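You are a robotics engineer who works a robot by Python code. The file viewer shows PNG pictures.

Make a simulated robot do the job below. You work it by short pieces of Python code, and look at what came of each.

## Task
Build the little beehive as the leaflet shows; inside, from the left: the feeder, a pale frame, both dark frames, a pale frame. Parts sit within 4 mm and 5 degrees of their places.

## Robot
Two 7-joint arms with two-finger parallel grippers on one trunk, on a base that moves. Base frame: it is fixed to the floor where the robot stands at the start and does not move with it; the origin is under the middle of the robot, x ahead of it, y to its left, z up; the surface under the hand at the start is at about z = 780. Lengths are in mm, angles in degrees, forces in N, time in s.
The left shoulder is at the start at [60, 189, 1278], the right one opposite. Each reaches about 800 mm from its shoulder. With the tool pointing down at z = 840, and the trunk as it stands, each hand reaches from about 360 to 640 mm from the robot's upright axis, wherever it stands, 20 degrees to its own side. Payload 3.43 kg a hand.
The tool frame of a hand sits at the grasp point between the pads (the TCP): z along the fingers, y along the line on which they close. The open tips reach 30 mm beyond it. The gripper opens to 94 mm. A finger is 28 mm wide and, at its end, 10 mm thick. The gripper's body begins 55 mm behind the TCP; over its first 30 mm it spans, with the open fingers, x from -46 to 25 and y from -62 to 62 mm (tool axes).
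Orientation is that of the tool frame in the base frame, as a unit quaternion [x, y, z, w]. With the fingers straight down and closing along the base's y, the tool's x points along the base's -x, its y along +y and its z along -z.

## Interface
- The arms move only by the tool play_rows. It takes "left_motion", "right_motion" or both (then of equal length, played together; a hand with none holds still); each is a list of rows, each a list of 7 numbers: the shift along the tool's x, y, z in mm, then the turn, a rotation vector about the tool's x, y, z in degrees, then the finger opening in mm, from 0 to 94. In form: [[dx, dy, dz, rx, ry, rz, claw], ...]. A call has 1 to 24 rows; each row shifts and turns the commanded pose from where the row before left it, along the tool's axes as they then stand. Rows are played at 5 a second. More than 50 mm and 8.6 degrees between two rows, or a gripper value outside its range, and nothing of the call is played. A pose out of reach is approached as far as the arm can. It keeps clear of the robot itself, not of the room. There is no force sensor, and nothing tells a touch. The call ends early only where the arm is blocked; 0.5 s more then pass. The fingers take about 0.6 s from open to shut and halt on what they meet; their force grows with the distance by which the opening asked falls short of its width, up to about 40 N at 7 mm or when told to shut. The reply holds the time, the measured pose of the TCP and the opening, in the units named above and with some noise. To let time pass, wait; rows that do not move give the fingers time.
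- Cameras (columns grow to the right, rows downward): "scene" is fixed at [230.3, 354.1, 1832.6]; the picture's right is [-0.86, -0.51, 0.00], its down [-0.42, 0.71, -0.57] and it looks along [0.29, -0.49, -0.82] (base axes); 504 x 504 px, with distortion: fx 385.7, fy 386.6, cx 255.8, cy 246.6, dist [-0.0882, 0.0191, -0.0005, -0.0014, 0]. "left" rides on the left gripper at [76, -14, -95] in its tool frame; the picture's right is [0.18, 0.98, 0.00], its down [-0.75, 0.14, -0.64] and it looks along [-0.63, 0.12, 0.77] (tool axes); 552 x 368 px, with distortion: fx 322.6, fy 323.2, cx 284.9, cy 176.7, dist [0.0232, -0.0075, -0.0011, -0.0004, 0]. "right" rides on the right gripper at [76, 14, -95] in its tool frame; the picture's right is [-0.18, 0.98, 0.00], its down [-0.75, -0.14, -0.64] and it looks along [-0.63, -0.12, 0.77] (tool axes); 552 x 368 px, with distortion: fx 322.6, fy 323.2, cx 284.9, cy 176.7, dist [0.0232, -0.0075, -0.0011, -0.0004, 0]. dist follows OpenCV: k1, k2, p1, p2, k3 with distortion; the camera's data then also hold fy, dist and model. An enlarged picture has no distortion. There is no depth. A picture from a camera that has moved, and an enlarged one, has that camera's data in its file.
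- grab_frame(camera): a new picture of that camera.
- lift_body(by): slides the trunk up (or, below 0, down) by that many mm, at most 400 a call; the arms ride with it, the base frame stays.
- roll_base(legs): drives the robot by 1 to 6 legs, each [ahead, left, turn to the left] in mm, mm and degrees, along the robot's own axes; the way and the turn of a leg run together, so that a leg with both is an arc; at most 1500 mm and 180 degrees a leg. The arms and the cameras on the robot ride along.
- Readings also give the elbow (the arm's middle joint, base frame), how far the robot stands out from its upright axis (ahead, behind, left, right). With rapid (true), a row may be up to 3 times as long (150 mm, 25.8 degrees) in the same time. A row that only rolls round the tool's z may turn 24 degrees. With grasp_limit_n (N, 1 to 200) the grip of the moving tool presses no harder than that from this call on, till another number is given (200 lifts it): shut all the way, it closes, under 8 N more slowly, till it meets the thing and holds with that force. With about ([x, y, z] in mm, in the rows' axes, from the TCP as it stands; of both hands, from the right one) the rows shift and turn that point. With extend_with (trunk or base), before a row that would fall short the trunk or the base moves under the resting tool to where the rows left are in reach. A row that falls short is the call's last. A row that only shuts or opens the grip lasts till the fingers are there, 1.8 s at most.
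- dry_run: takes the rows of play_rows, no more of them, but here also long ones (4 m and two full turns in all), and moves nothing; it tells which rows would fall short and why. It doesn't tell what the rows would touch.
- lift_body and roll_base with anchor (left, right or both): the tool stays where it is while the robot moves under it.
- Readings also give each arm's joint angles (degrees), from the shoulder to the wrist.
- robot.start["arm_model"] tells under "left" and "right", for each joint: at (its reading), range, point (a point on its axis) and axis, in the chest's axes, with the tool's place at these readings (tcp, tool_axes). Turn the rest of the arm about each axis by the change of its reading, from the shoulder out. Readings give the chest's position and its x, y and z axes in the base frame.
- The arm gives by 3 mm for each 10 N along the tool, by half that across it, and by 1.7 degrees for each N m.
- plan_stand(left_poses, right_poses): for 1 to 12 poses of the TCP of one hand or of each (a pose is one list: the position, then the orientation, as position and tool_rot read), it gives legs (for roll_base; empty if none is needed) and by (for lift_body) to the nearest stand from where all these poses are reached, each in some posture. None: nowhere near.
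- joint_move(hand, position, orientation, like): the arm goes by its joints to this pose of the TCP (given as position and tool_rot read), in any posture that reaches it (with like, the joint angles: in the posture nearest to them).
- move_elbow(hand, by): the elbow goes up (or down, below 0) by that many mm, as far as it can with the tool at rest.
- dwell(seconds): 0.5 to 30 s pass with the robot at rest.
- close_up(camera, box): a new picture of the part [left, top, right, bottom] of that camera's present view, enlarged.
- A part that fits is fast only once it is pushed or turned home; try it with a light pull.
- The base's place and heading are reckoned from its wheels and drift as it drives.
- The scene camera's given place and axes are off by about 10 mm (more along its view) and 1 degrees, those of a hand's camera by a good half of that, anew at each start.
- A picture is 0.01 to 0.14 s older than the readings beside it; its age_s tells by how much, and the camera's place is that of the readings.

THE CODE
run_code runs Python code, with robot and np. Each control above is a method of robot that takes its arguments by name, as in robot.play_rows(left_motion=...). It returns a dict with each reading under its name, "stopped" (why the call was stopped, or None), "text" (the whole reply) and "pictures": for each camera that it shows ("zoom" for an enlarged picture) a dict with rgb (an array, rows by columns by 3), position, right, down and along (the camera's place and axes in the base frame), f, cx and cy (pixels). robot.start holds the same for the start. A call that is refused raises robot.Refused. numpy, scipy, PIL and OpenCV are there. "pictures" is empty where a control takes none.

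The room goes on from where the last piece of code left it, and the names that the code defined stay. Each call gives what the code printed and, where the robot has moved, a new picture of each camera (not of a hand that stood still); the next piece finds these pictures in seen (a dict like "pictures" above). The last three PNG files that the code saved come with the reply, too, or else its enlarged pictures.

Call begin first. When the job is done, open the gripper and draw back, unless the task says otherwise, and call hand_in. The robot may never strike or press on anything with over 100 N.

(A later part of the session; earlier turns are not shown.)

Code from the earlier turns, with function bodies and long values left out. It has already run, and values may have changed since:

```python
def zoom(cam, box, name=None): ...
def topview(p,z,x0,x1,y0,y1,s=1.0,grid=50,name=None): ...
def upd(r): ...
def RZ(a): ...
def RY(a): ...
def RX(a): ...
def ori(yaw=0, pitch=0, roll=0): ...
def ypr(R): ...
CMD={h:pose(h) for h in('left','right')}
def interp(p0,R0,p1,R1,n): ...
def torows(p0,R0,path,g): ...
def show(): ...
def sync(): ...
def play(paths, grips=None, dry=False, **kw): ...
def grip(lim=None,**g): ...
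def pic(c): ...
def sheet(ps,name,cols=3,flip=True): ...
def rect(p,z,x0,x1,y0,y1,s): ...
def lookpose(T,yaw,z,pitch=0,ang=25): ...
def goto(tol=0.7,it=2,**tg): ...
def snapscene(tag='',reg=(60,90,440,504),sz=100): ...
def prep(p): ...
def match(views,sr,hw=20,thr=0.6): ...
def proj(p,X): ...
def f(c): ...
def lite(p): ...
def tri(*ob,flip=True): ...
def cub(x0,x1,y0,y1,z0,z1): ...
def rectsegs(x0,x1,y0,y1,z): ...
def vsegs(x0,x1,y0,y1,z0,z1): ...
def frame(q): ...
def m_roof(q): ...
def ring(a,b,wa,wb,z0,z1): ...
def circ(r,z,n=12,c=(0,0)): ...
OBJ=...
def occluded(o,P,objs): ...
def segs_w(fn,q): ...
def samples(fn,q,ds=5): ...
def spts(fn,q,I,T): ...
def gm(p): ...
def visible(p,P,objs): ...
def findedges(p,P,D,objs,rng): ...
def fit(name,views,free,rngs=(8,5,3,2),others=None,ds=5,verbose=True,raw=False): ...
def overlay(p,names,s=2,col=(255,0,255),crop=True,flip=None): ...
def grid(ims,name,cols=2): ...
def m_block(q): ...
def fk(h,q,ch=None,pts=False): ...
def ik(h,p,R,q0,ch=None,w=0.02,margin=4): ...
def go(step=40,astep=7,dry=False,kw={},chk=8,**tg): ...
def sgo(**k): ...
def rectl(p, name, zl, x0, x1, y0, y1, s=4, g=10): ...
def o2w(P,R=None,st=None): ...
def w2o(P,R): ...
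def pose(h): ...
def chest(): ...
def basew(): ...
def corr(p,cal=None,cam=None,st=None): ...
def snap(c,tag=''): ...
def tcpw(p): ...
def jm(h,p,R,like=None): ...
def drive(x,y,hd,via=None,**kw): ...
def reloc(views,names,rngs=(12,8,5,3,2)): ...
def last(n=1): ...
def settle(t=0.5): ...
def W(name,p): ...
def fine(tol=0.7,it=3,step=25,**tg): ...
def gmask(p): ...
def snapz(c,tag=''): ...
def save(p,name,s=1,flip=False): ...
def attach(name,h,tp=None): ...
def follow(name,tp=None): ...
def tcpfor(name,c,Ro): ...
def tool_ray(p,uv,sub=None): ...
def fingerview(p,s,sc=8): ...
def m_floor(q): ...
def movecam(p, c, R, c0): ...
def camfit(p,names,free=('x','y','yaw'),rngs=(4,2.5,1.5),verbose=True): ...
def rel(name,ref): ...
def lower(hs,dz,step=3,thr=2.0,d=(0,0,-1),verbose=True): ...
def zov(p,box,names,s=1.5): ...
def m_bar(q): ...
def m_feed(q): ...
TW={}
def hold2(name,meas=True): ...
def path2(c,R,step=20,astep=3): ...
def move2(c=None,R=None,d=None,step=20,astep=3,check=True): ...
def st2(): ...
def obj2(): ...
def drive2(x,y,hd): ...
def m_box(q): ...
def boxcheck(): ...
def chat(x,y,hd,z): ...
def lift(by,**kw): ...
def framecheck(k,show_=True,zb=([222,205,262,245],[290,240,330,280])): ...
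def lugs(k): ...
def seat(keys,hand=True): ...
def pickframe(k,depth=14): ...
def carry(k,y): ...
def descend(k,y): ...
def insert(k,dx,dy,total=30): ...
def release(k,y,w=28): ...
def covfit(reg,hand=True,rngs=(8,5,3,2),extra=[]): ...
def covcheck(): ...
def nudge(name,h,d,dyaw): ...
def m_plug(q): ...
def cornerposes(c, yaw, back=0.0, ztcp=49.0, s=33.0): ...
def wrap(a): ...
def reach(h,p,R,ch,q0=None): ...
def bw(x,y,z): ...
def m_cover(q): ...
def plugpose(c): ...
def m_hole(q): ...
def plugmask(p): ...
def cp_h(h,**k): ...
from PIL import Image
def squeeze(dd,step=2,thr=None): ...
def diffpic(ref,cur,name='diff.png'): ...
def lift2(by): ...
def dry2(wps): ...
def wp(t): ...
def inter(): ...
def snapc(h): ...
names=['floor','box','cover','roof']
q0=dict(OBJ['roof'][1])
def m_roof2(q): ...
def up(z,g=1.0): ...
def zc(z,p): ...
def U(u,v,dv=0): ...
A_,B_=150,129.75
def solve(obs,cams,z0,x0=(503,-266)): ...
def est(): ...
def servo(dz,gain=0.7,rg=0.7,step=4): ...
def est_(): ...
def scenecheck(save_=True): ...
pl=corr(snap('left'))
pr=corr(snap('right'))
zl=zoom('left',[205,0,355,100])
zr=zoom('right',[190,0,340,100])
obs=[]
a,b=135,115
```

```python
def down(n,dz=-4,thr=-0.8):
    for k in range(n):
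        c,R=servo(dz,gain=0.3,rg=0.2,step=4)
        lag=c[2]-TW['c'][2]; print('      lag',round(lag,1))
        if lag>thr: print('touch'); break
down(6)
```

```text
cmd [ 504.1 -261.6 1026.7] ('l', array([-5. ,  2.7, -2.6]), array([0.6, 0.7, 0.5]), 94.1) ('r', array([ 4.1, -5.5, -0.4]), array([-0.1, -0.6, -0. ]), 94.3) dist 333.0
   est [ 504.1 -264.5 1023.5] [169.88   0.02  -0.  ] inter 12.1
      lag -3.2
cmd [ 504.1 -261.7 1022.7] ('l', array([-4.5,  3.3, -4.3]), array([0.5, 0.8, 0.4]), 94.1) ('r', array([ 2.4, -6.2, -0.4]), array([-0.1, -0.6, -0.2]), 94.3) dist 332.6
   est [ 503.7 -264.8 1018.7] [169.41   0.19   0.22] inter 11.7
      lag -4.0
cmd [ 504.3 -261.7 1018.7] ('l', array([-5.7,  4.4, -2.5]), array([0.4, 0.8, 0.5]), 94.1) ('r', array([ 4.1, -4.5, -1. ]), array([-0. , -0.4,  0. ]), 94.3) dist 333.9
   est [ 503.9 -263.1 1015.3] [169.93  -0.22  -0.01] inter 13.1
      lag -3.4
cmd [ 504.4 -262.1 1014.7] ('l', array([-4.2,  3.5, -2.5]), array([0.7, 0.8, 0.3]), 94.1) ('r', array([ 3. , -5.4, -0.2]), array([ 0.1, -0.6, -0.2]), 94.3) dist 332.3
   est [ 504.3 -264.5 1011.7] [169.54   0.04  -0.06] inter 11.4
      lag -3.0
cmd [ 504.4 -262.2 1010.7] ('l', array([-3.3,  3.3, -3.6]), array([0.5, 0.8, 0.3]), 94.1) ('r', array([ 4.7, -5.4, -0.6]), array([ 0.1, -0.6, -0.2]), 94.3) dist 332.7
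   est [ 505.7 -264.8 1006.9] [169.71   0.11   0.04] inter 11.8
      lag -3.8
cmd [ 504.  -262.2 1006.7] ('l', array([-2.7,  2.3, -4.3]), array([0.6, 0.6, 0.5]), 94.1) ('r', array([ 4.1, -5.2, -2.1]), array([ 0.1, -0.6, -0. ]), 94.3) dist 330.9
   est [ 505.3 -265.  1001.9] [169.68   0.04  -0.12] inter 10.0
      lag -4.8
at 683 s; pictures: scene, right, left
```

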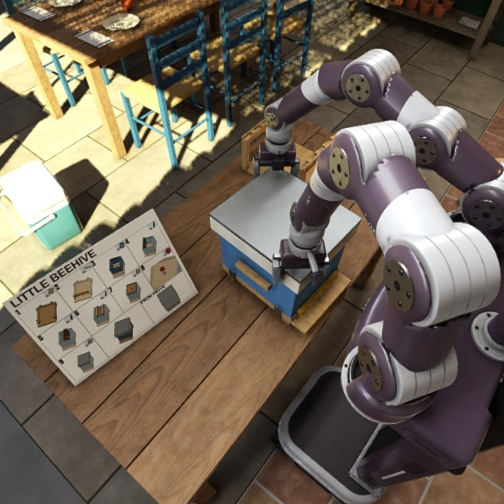

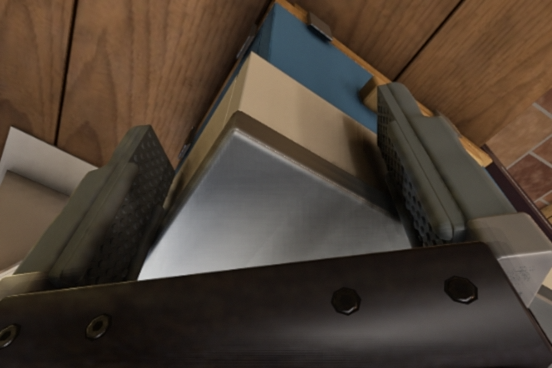

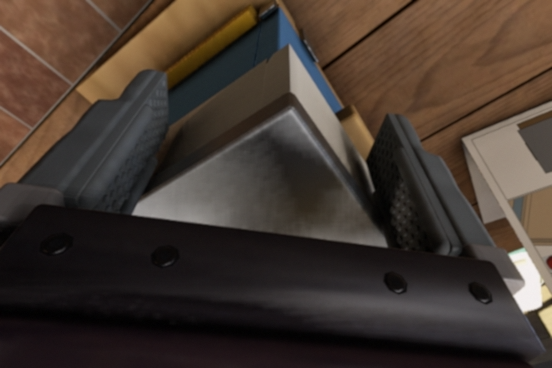

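```python
down(7)
```

```text
cmd [ 503.7 -262.1 1002.7] ('l', array([-5.7,  3.8, -4. ]), array([0.5, 0.7, 0.5]), 94.1) ('r', array([ 3.4, -5.9, -1. ]), array([ 0.1, -0.6,  0.1]), 94.3) dist 334.1
   est [ 503.2 -264.7  998.5] [169.73   0.11   0.04] inter 13.2
      lag -4.2
cmd [ 504.  -262.1  998.7] ('l', array([-5.4,  3. , -3.7]), array([0.5, 0.7, 0.5]), 94.1) ('r', array([ 3. , -4.3, -0.3]), array([ 0.1, -0.6,  0.1]), 94.3) dist 331.7
   est [ 503.5 -264.3  995. ] [169.9    0.14   0.06] inter 10.9
      lag -3.7
cmd [ 504.3 -262.2  994.7] ('l', array([-6.3,  4.1, -3.8]), array([0.5, 0.7, 0.5]), 94.1) ('r', array([ 3.7, -4.2, -1.9]), array([ 0.1, -0.6,  0.1]), 94.3) dist 333.6
   est [ 503.5 -263.7  990.2] [169.96  -0.07  -0.12] inter 12.7
      lag -4.5
cmd [ 504.5 -262.5  990.7] ('l', array([-4. ,  2.3, -2.5]), array([0.5, 0.6, 0.6]), 94.1) ('r', array([ 5.2, -5.2, -1.8]), array([ 0.2, -0.5,  0.2]), 94.3) dist 332.5
   est [ 505.5 -265.2  986.9] [169.89  -0.21  -0.24] inter 11.6
      lag -3.8
cmd [ 504.1 -262.4  986.7] ('l', array([-4.7,  3.2, -4.8]), array([0.5, 0.6, 0.6]), 94.1) ('r', array([ 4.3, -4.7, -1.8]), array([ 0.2, -0.6,  0.1]), 94.3) dist 332.7
   est [ 504.6 -264.6  981.7] [169.79   0.15   0.05] inter 11.8
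      lag -5.0
cmd [ 504.  -262.4  982.7] ('l', array([-4.8,  4.1, -2. ]), array([0.5, 0.6, 0.5]), 94.1) ('r', array([ 4.5, -4.7, -0.2]), array([ 0.2, -0.6,  0.1]), 94.3) dist 333.5
   est [ 504.4 -264.   979.9] [169.7   -0.03  -0.11] inter 12.7
      lag -2.8
cmd [ 504.  -262.6  978.7] ('l', array([-4. ,  3.9, -3. ]), array([0.2, 0.5, 0.2]), 94.0) ('r', array([ 2.5, -4.9, -0.2]), array([ 0.2, -0.5, -0.3]), 94.3) dist 331.8
   est [ 503.8 -264.6  975.5] [169.34   0.03   0.12] inter 10.9
      lag -3.2
at 688 s; pictures: scene, right, left
```

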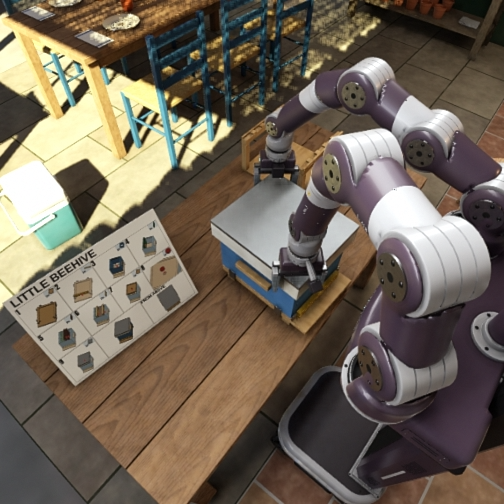

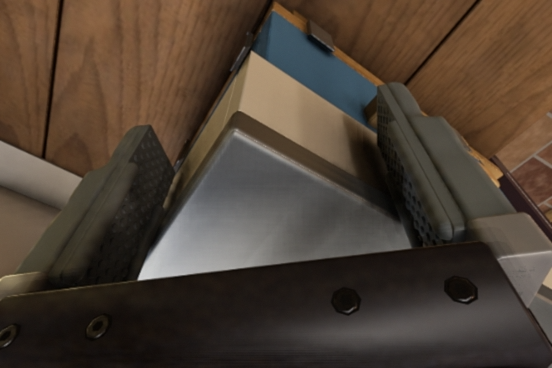

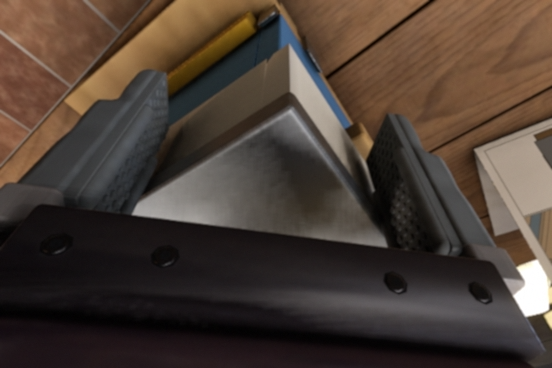

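```python
down(10,dz=-2.5,thr=0.0)
settle(0.5); est()
```

```text
cmd [ 504.1 -262.6  976.2] ('l', array([-4. ,  3.3, -2.3]), array([0.3, 0.4, 0.2]), 94.0) ('r', array([ 3.3, -5.6, -2. ]), array([ 0.2, -0.6, -0.2]), 94.3) dist 332.4
   est [ 504.2 -265.   972.4] [169.5   -0.22  -0.29] inter 11.5
      lag -3.8
cmd [ 504.2 -262.5  973.7] ('l', array([-3.5,  2.7, -2.4]), array([0.2, 0.6, 0.4]), 94.1) ('r', array([ 3.7, -3.8, -1.1]), array([-0. , -0.3, -0.3]), 94.3) dist 330.5
   est [ 504.6 -264.5  970.3] [169.78  -0.23   0.1 ] inter 9.6
      lag -3.4
cmd [ 504.1 -262.6  971.2] ('l', array([-5. ,  3.7, -1.6]), array([-0.1,  0.8,  0.4]), 94.0) ('r', array([ 2.3, -5.4,  1.2]), array([-0.2, -0.1,  0. ]), 94.3) dist 332.5
   est [ 503.  -265.1  969.4] [169.51  -0.17   0.46] inter 11.7
      lag -1.8
cmd [ 504.5 -262.5  968.7] ('l', array([-5.3,  3.7,  0.6]), array([-0.2,  0.4,  0.2]), 94.1) ('r', array([ 1.9, -5.5,  3.7]), array([-0.3, -0. ,  0.1]), 94.3) dist 332.5
   est [ 503.1 -265.1  969.2] [169.51  -0.08   0.38] inter 11.7
      lag 0.5
touch
   est [ 503.3 -265.   969.2] [169.53  -0.     0.31] inter 11.5
at 691 s; pictures: scene, right, left
```

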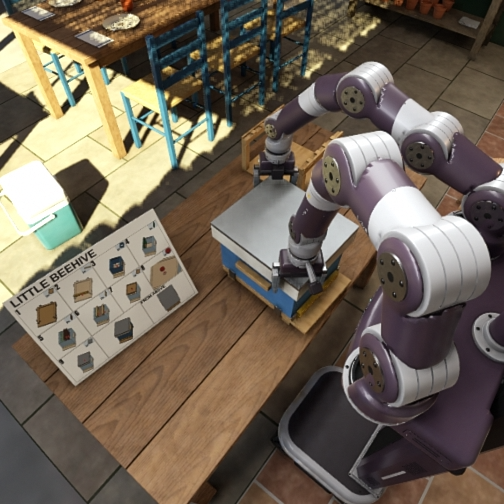

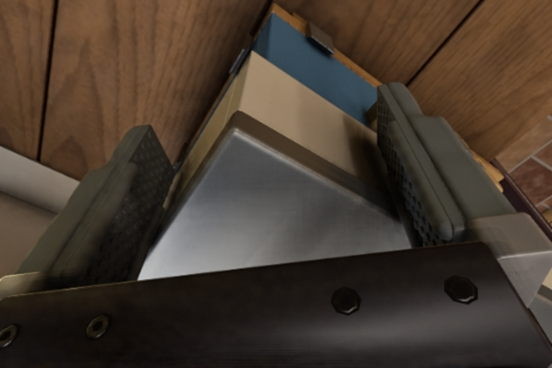

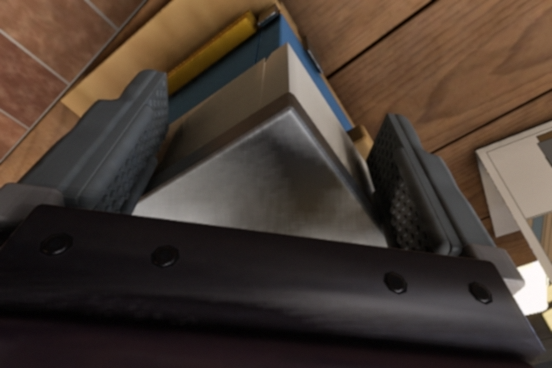

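```python
print(OBJ['plug'][1])
# take the vertical preload off, then release
go(left=(CMD['left'][0]+[0,0,0.3],None),right=(CMD['right'][0]+[0,0,2.5],None),chk=16)
squeeze(-9,step=1.5)
squeeze(-12,step=4)
settle(0.5); show()
```

```text
{'x': np.float64(503.99460780041574), 'y': np.float64(-264.41220718520896), 'z': np.float64(992.8805081170417), 'yaw': np.float64(40.76268843525975), 'r': 19, 'h': 22.5, 'ry': 0, 'rx': 0}
323.8 332.4 lagL 4.7 lagR 3.9 [-4.2  2.6  0.1] [ 1.  -4.2  1.2] [-0.1  0.4  0.3] [-0.1 -0.1 -0. ] 94.1 94.3
326.8 332.4 lagL 3.2 lagR 2.4 [-3.3  1.4  0.1] [ 0.1 -3.1  1.2] [-0.1  0.4  0.3] [-0.1 -0.1 -0. ] 94.1 94.3
329.8 332.6 lagL 1.7 lagR 1.1 [-2.3  0.3  0.1] [-0.8 -2.   1.1] [-0.2  0.3  0.3] [ 0.1 -0.1 -0. ] 94.0 94.2
332.8 332.6 lagL 0.2 lagR -0.4 [-1.4 -0.9  0. ] [-1.7 -0.8  1.1] [-0.3  0.1  0.2] [ 0.1 -0.1  0.1] 94.0 94.2
335.8 333.3 lagL -2.1 lagR -0.4 [ 0.5 -2.3  0.1] [-1.  -0.2  0.1] [-0.1  0.1  0.1] [ 0.2 -0.1  0.1] 94.0 94.2
338.8 337.3 lagL -1.7 lagR 0.2 [ 1.7 -0.8 -0.3] [ 0.7  0.4 -0.7] [-0.  -0.   0.1] [ 0.1 -0.1  0.1] 93.8 94.2
346.8 343.3 lagL -2.4 lagR -1.2 [ 2.2 -1.3 -0.2] [-1.6  0.3 -0.5] [-0. -0. -0.] [ 0.2 -0.1  0.1] 93.7 94.2
354.8 350.7 lagL -2.2 lagR -1.9 [ 1.4 -1.7 -0.8] [ 0.3  2.8 -0.4] [-0. -0. -0.] [ 0.3 -0.   0.1] 93.7 94.2
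362.8 359.9 lagL -2.2 lagR -0.7 [ 1.9 -1.3  1.2] [-0.9  0.2  0.1] [-0. -0. -0.] [ 0.1 -0.1  0.1] 93.7 94.2
left [ 390.6 -125.1 1014.9] [-55.64  -0.59   0.85] g 93.7 j [-32.4, 16.2, 63.3, 86.5, -3.7, 14.4, -11.6] err [ 1.9 -1.3  1.1]
right [ 618.2 -403.9 1012.4] [124.46   0.59  -0.85] g 94.2 j [3.5, 78.0, -12.5, 71.7, 1.6, 42.5, -137.0] err [-0.5  0.4 -0.7]
t 697.6 base [69.9, -106.0, -9.0] chest [70.1, -108.9, 1326.6]
at 698 s; pictures: scene, right, left
```

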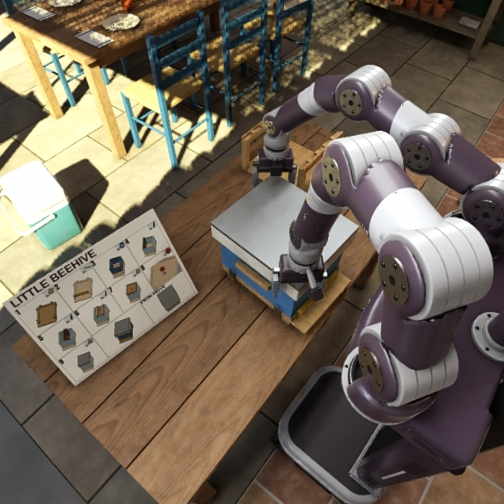

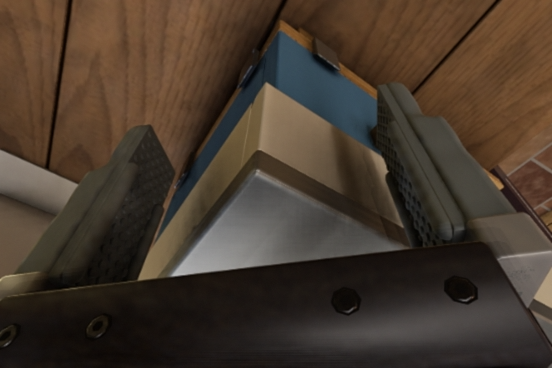

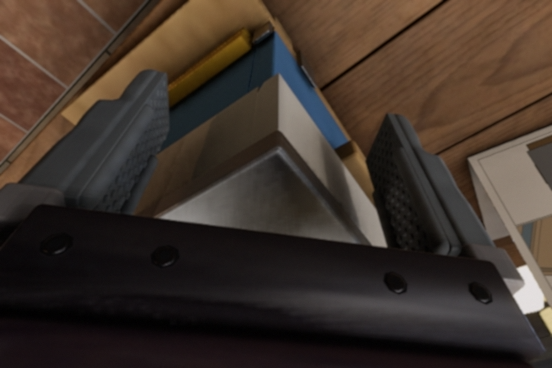

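```python
squeeze(-20,step=10); settle(0.5); sync()
pl=corr(snap('left')); pr=corr(snap('right'))
zl=zoom('left',[170,20,380,160]); zr=zoom('right',[180,20,390,160])
Image.fromarray(np.vstack([up(zl),up(zr)])).save('zl.png'); print(zl['rgb'].shape)
```

```text
382.8 380.7 lagL -1.8 lagR -0.4 [ 1.4 -1.1  0.4] [-1.2 -0.5 -0.6] [-0. -0. -0.] [ 0.1 -0.1  0.1] 93.7 94.2
402.8 401.3 lagL -1.5 lagR -0.0 [ 1.6 -0.6  0.3] [ 0.4  0.4 -1. ] [-0. -0. -0.] [ 0.3 -0.   0.1] 93.7 94.2
(372, 552, 3)
at 699 s; pictures: scene, right, left, zl.png
```

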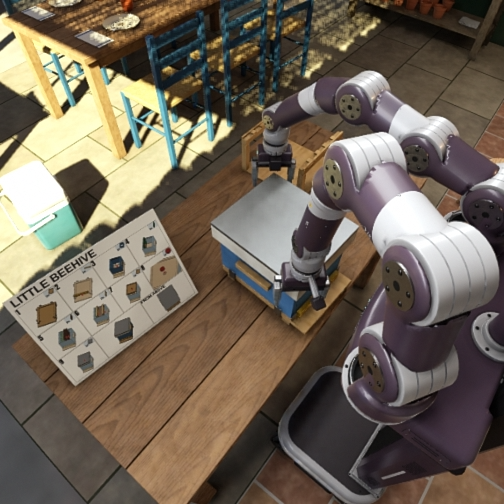

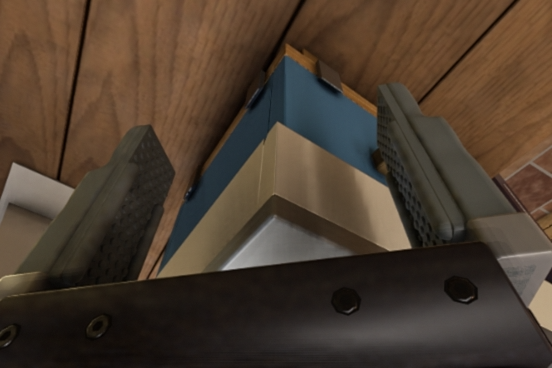

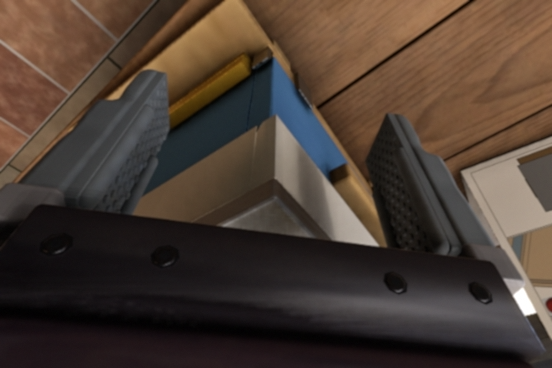

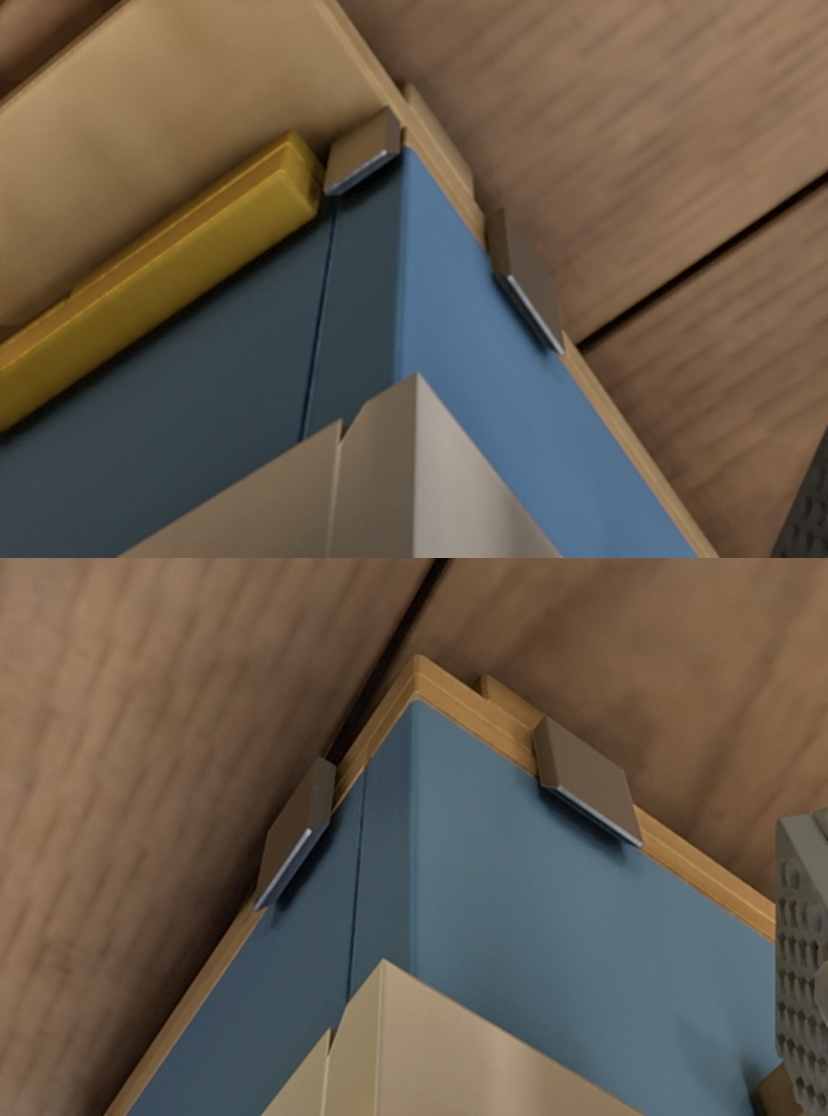

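```python
obs=[]
a,b=135,115
for uv in((406,152),(398,380)): obs.append(('left',zl,U(*uv),'box',[-a,b,0],[-a,b,170]))
for uv in((409,147),(486,252),(560,355),(702,555)): obs.append(('left',zl,U(*uv),'box',[-a,b,0],[a,b,0]))
for uv in((403,149),): obs.append(('left',zl,U(*uv),'box',[-a,b,0],[-a,-b,0]))
for uv in((415,703),(416,975)): obs.append(('right',zr,U(*uv,558),'box',[a,-b,0],[a,-b,170]))
for uv in((418,699),(535,777),(645,852),(774,941)): obs.append(('right',zr,U(*uv,558),'box',[a,-b,0],[-a,-b,0]))
for uv in((412,700),(333,815),(265,912),(128,1113)): obs.append(('right',zr,U(*uv,558),'box',[a,-b,0],[a,b,0]))
for uv in((418,372),(560,555)): obs.append(('left',zl,U(*uv),'roof',[A_,-B_,0],[-A_,-B_,0]))
for uv in((418,372),(367,402),(341,419),(118,555)): obs.append(('left',zl,U(*uv),'roof',[A_,-B_,0],[A_,B_,0]))
for uv in((418,372),(414,555)): obs.append(('left',zl,U(*uv),'roof',[A_,-B_,0],[A_,-B_,50]))
for uv in((384,959),(639,1113)): obs.append(('right',zr,U(*uv,558),'roof',[-A_,B_,0],[A_,B_,0]))
for uv in((384,959),(347,1006),(329,1028),(264,1113)): obs.append(('right',zr,U(*uv,558),'roof',[-A_,B_,0],[-A_,-B_,0]))
for uv in((384,959),(379,1113)): obs.append(('right',zr,U(*uv,558),'roof',[-A_,B_,0],[-A_,B_,50]))
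xs=solve(obs,{'left':pl,'right':pr},968.)
sync()
go(left=(CMD['left'][0]+[0,0,110],None),right=(CMD['right'][0]+[0,0,110],None),step=20)
show()
```

```text
[-0.7  0.1 -0.6  0.1  0.5  0.5  0.6  0.2  1.4 -0.7  0.   0.2  0.1  0.3  0.2 -0.4 -0.5 -0.1 -0.5  0.4 -0.2  0.1 -0.9  0.1  0.5  0.1 -0.5 -0.1 -0.1 -0.4  0.1
  0.   0.3]
roof [ 504.22 -265.28  968.27  169.45    0.11   -0.21   51.      1.02   -1.14]
camL [ 0.07  0.41 -0.08  0.01 -0.    0.02] camR [ 1.61  0.1  -0.25  0.   -0.15  0.3 ]
sd [1.22 1.91 1.46 0.28 0.92 0.92]
in box frame [ -0.2  -0.5 143.4]
left [ 377.2 -109.4 1123.1] [-55.64  -0.44   0.81] g 93.7 j [-31.7, -3.5, 55.2, 102.1, -2.0, 26.5, -14.0] err [ 0.1 -0.2  0.3]
right [ 629.4 -419.  1122.8] [124.46   0.65  -0.95] g 94.2 j [4.9, 68.2, -15.2, 71.5, 1.3, 55.2, -138.0] err [-2.2  0.8  0.7]
t 701.0 base [69.9, -106.0, -9.0] chest [70.9, -108.0, 1325.4]
at 701 s; pictures: scene, right, left
```

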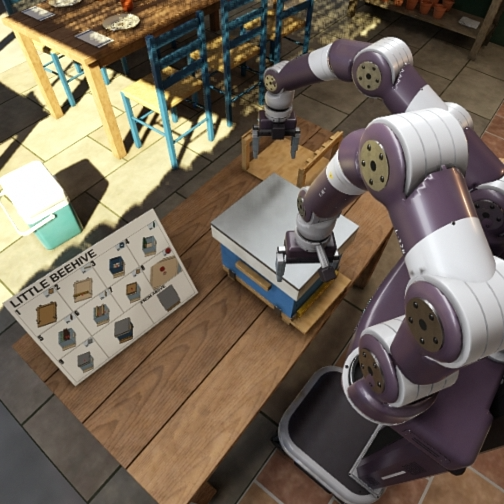

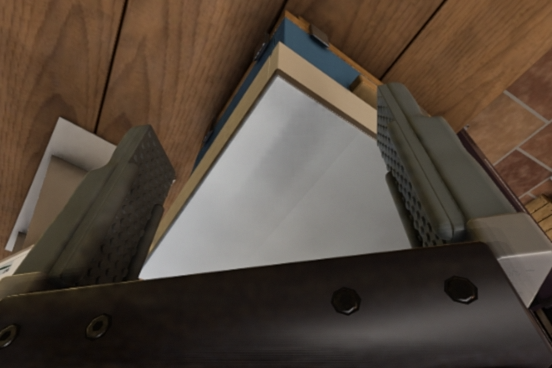

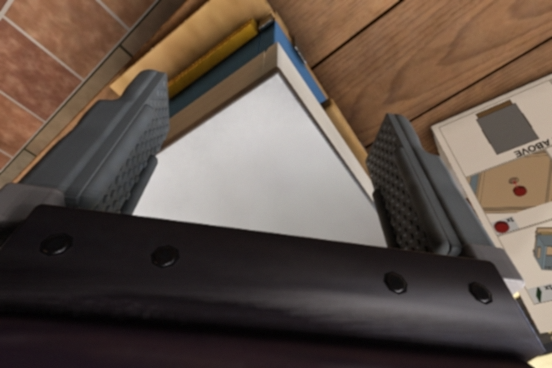

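```python
sync()
sgo(left=([400,230,1120],ori(0)),right=([400,-560,1125],ori(30)),step=25,astep=5)
settle(1.0); show()
OBJ['roof']=(m_roof,dict(q0,x=504.2,y=-265.2,z=968.3,yaw=169.5,rx=0.,ry=0.))
psn=snapscene(reg=(190,140,390,350),sz=110); cs2=camfit(corr(psn),['floor','box'],free=('x','y','yaw'))
Image.fromarray(zov(cs2,[195,160,375,345],[] or names,s=2.0)).save('ov_s.png')
z=zoom('scene',[0,195,210,395]); Image.fromarray(z['rgb']).resize((1100,1100),Image.BICUBIC).save('leaf.png')
z=zoom('scene',[195,160,375,345]); Image.fromarray(z['rgb']).resize((900,900),Image.BICUBIC).save('hive.png')
```

```text
left [ 396.7  231.2 1120.6] [ 0.18 -0.34  0.11] g 93.7 j [41.1, 5.3, 47.0, 106.8, -0.5, 21.0, -32.5] err [-3.3  1.2  0.6]
right [ 402.4 -558.4 1123.4] [29.82 -0.    0.  ] g 94.2 j [32.7, 41.4, 0.3, 110.7, 0.0, 27.5, -70.4] err [ 2.4  1.6 -1.6]
t 706.6 base [69.9, -106.0, -9.0] chest [70.2, -108.1, 1338.2]
camfit scene [-11.88  -6.18   0.  ]
at 707 s; pictures: scene, right, left, ov_s.png, leaf.png, hive.png
```

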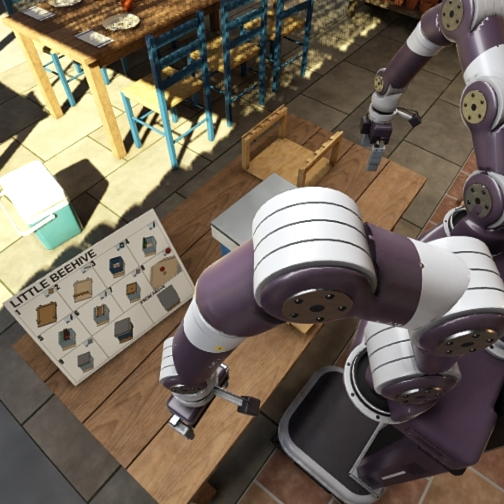

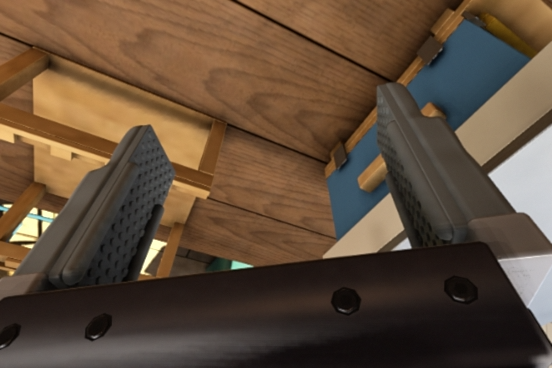

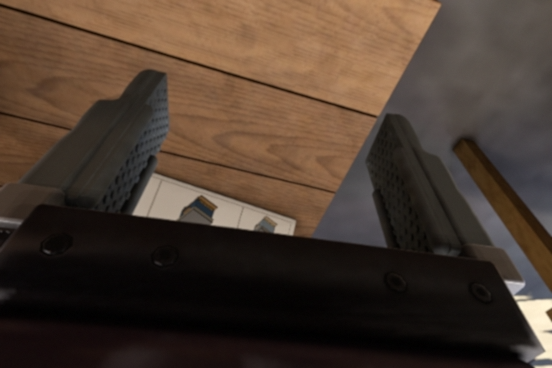

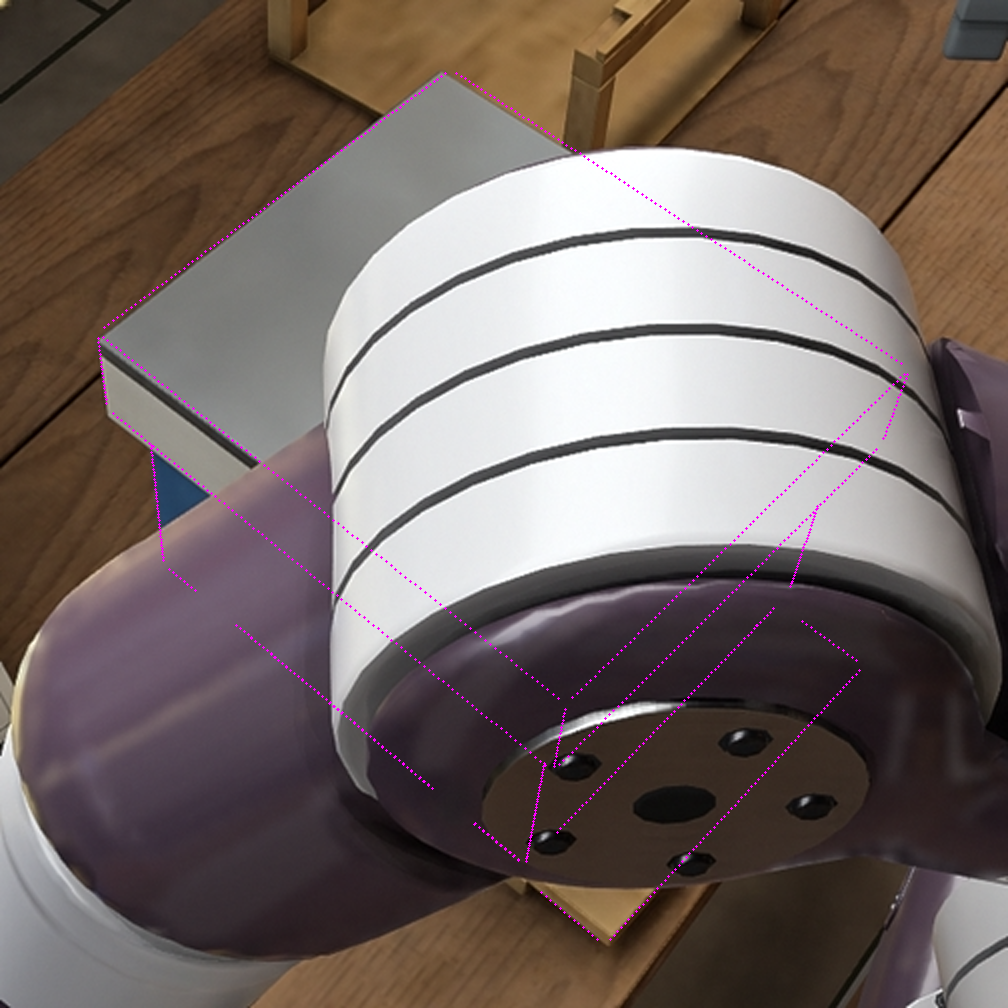

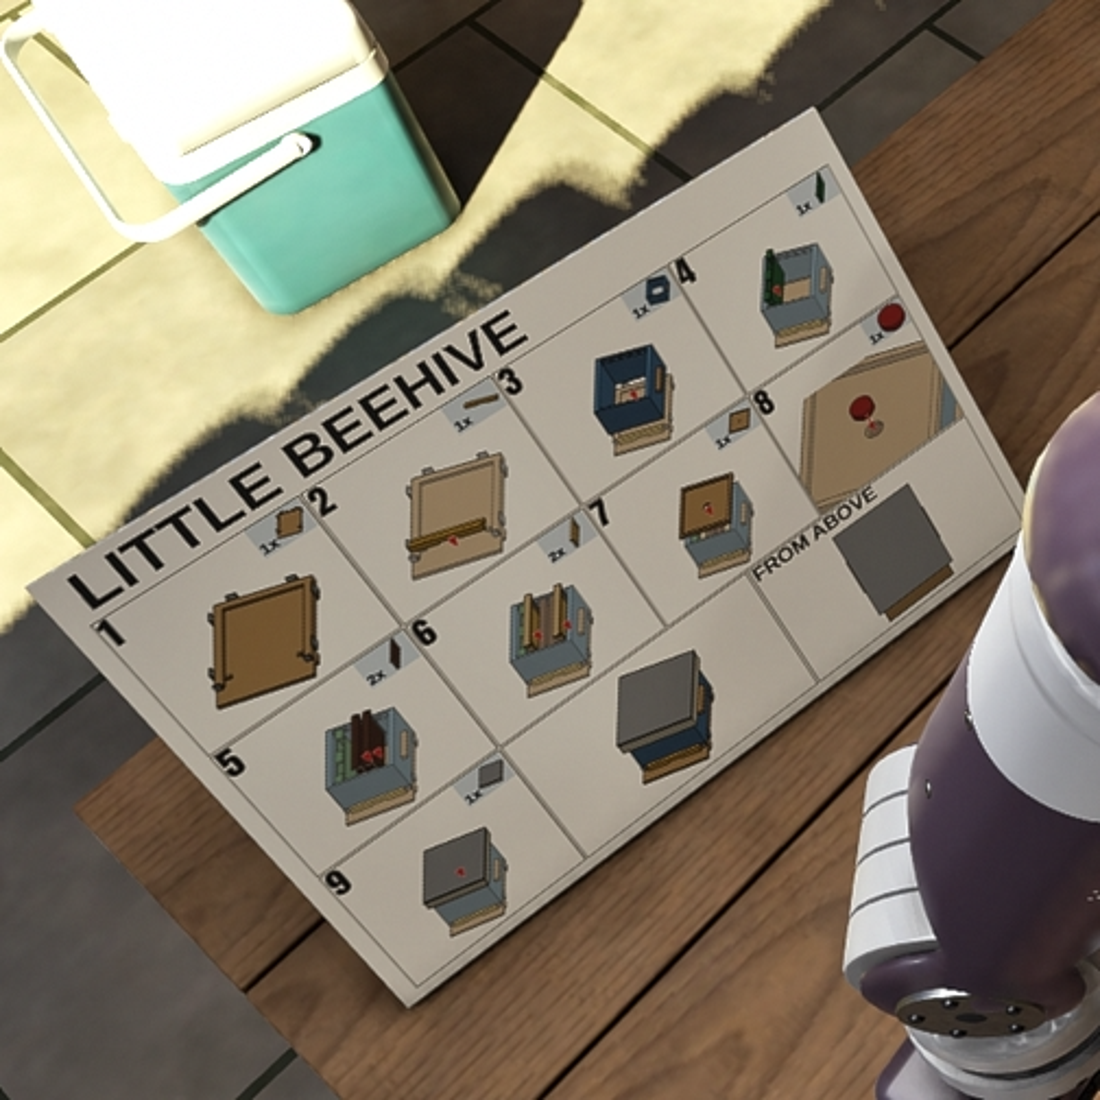

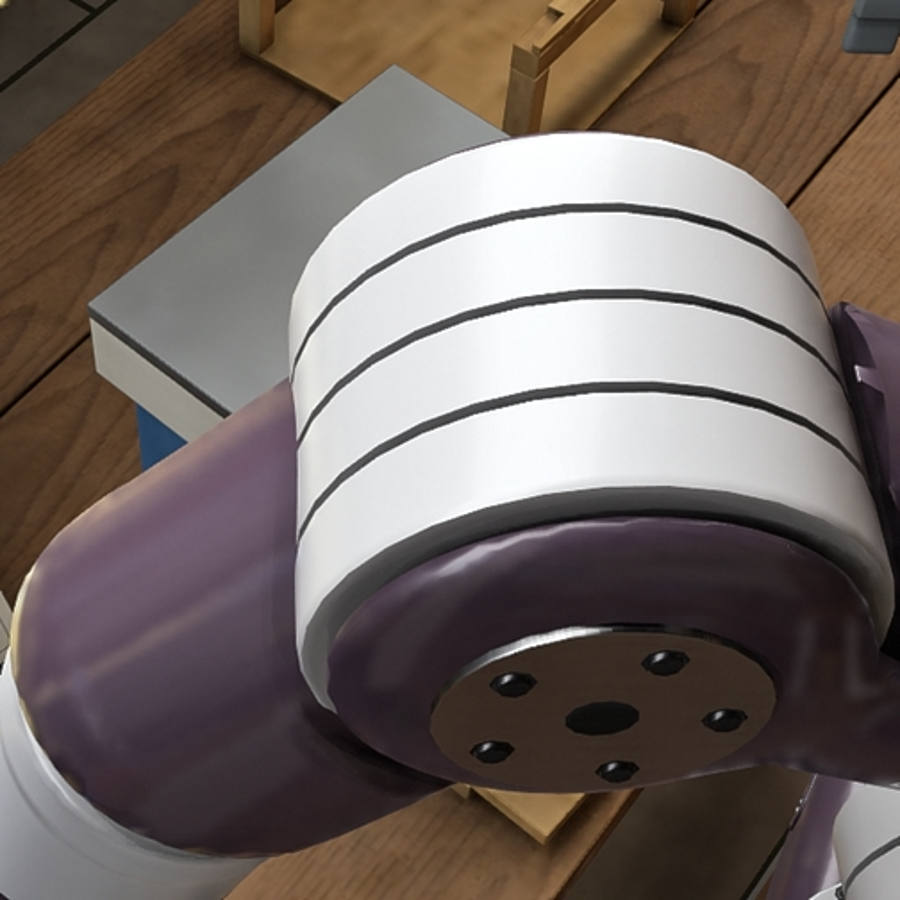

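```python
sync()
sgo(left=([500,290,930],ori(10)),step=25,astep=5)
settle(1.0); show()
psn=snapscene(reg=(190,140,390,350),sz=110); cs2=camfit(corr(psn),['floor','box'],free=('x','y','yaw'))
qe=dict(OBJ['roof'][1])
Image.fromarray(zov(cs2,[195,160,375,345],names,s=2.0)).save('ov_s.png')
fit('roof',[cs2],['x','y','yaw'],rngs=(4,3,2,1.5),ds=2.5)
z=zoom('scene',[195,160,375,345]); Image.fromarray(z['rgb']).resize((900,900),Image.BICUBIC).save('hive.png')
s0=robot.start['pictures']['scene']['rgb']
Image.fromarray(np.hstack([s0,psn['rgb']])).resize((1512,756),Image.BICUBIC).save('cmp.png')
```

```text
left [500.5 289.9 931.1] [10.28  0.13  0.22] g 93.7 j [40.3, 53.3, 41.8, 65.0, -0.1, 19.6, -22.1] err [ 0.5 -0.1  1.1]
right [ 401.4 -558.6 1124.1] [29.82  0.08 -0.14] g 94.2 j [32.8, 40.6, -0.1, 111.1, 0.0, 28.3, -70.5] err [-1.1 -0.2  0.7]
t 709.9 base [69.9, -106.0, -9.0] chest [69.6, -107.7, 1331.8]
camfit scene [-3.8   1.07  0.  ]
roof {'x': 503.5, 'y': -262.5, 'z': 968.3, 'yaw': 169.9, 'L': 300.0, 'W': 259.5, 'h': 61.3, 'ry': 0.0, 'rx': 0.0, 'bot': 1.0}
   [(531, 0.3)]
at 710 s; pictures: scene, left, ov_s.png, hive.png, cmp.png
```

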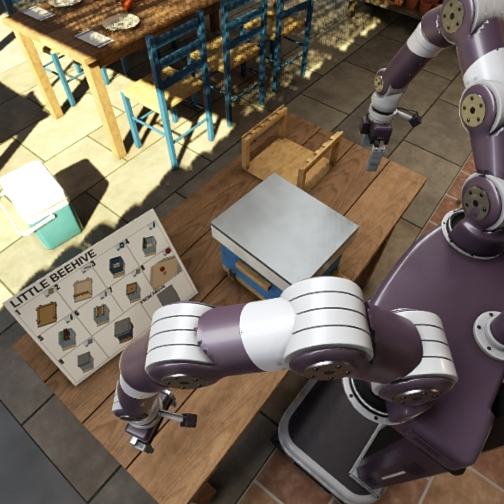

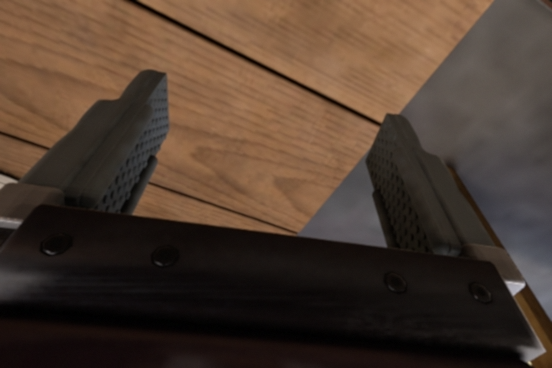

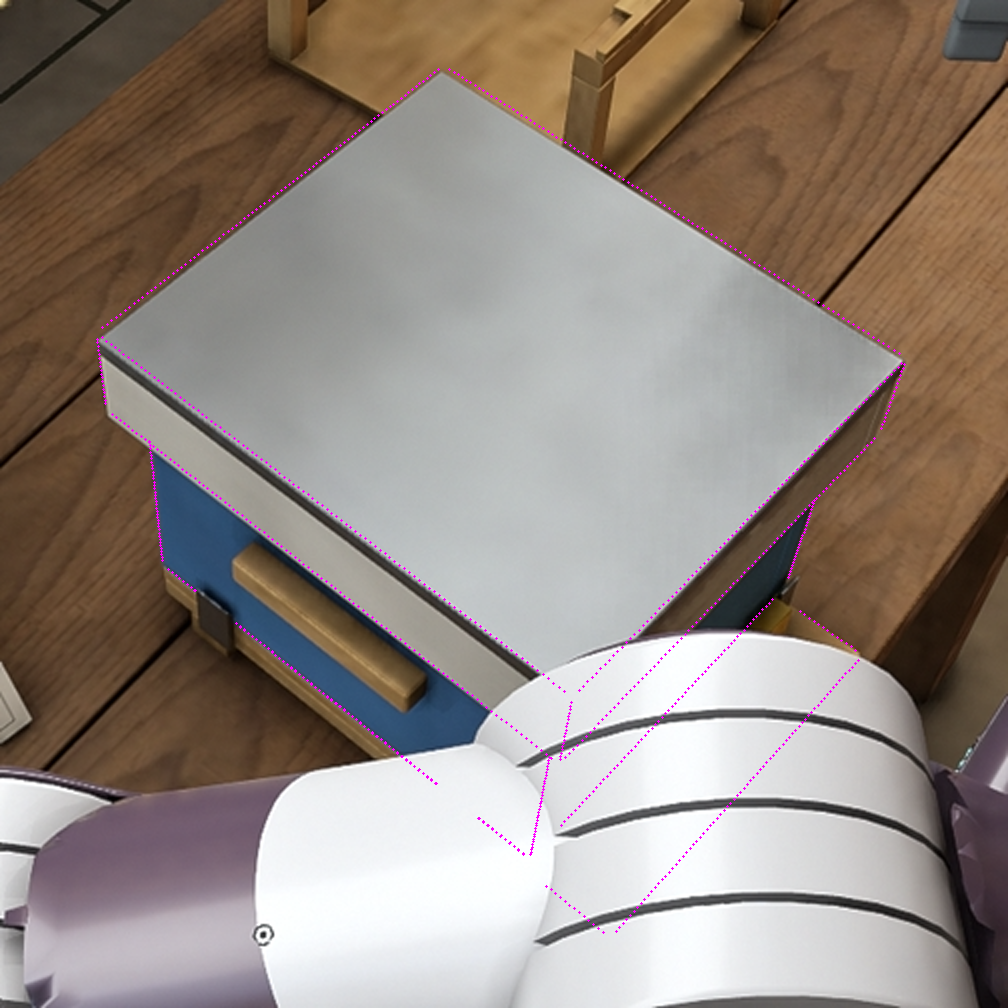

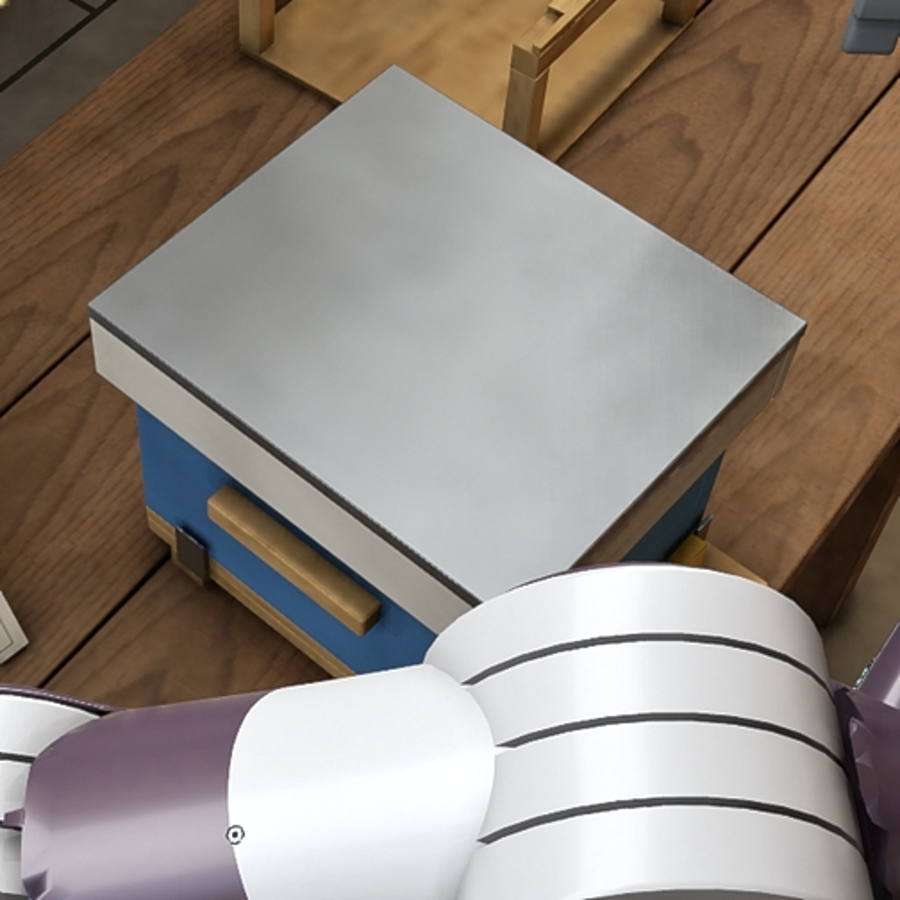

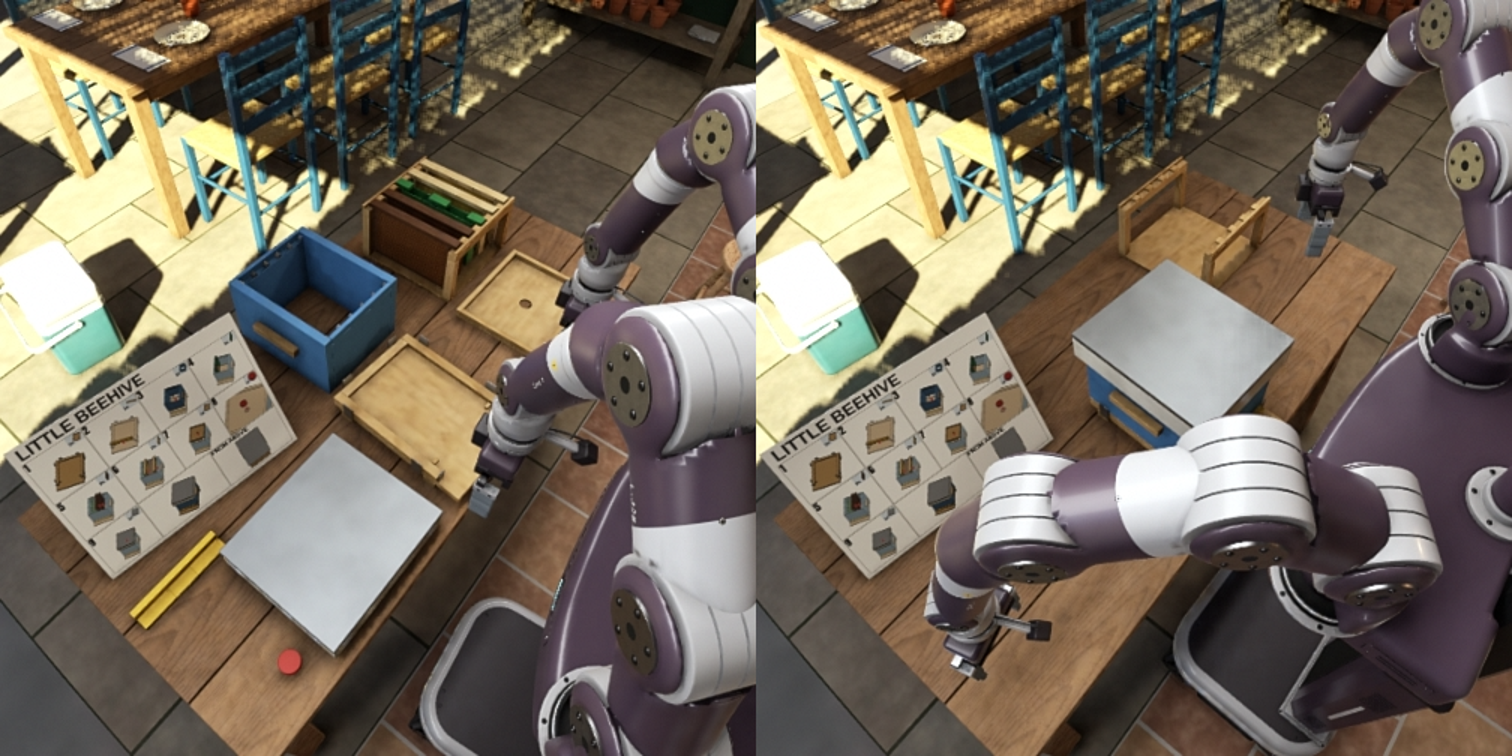

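Request:
hand_in()

```text
Handed in.
```

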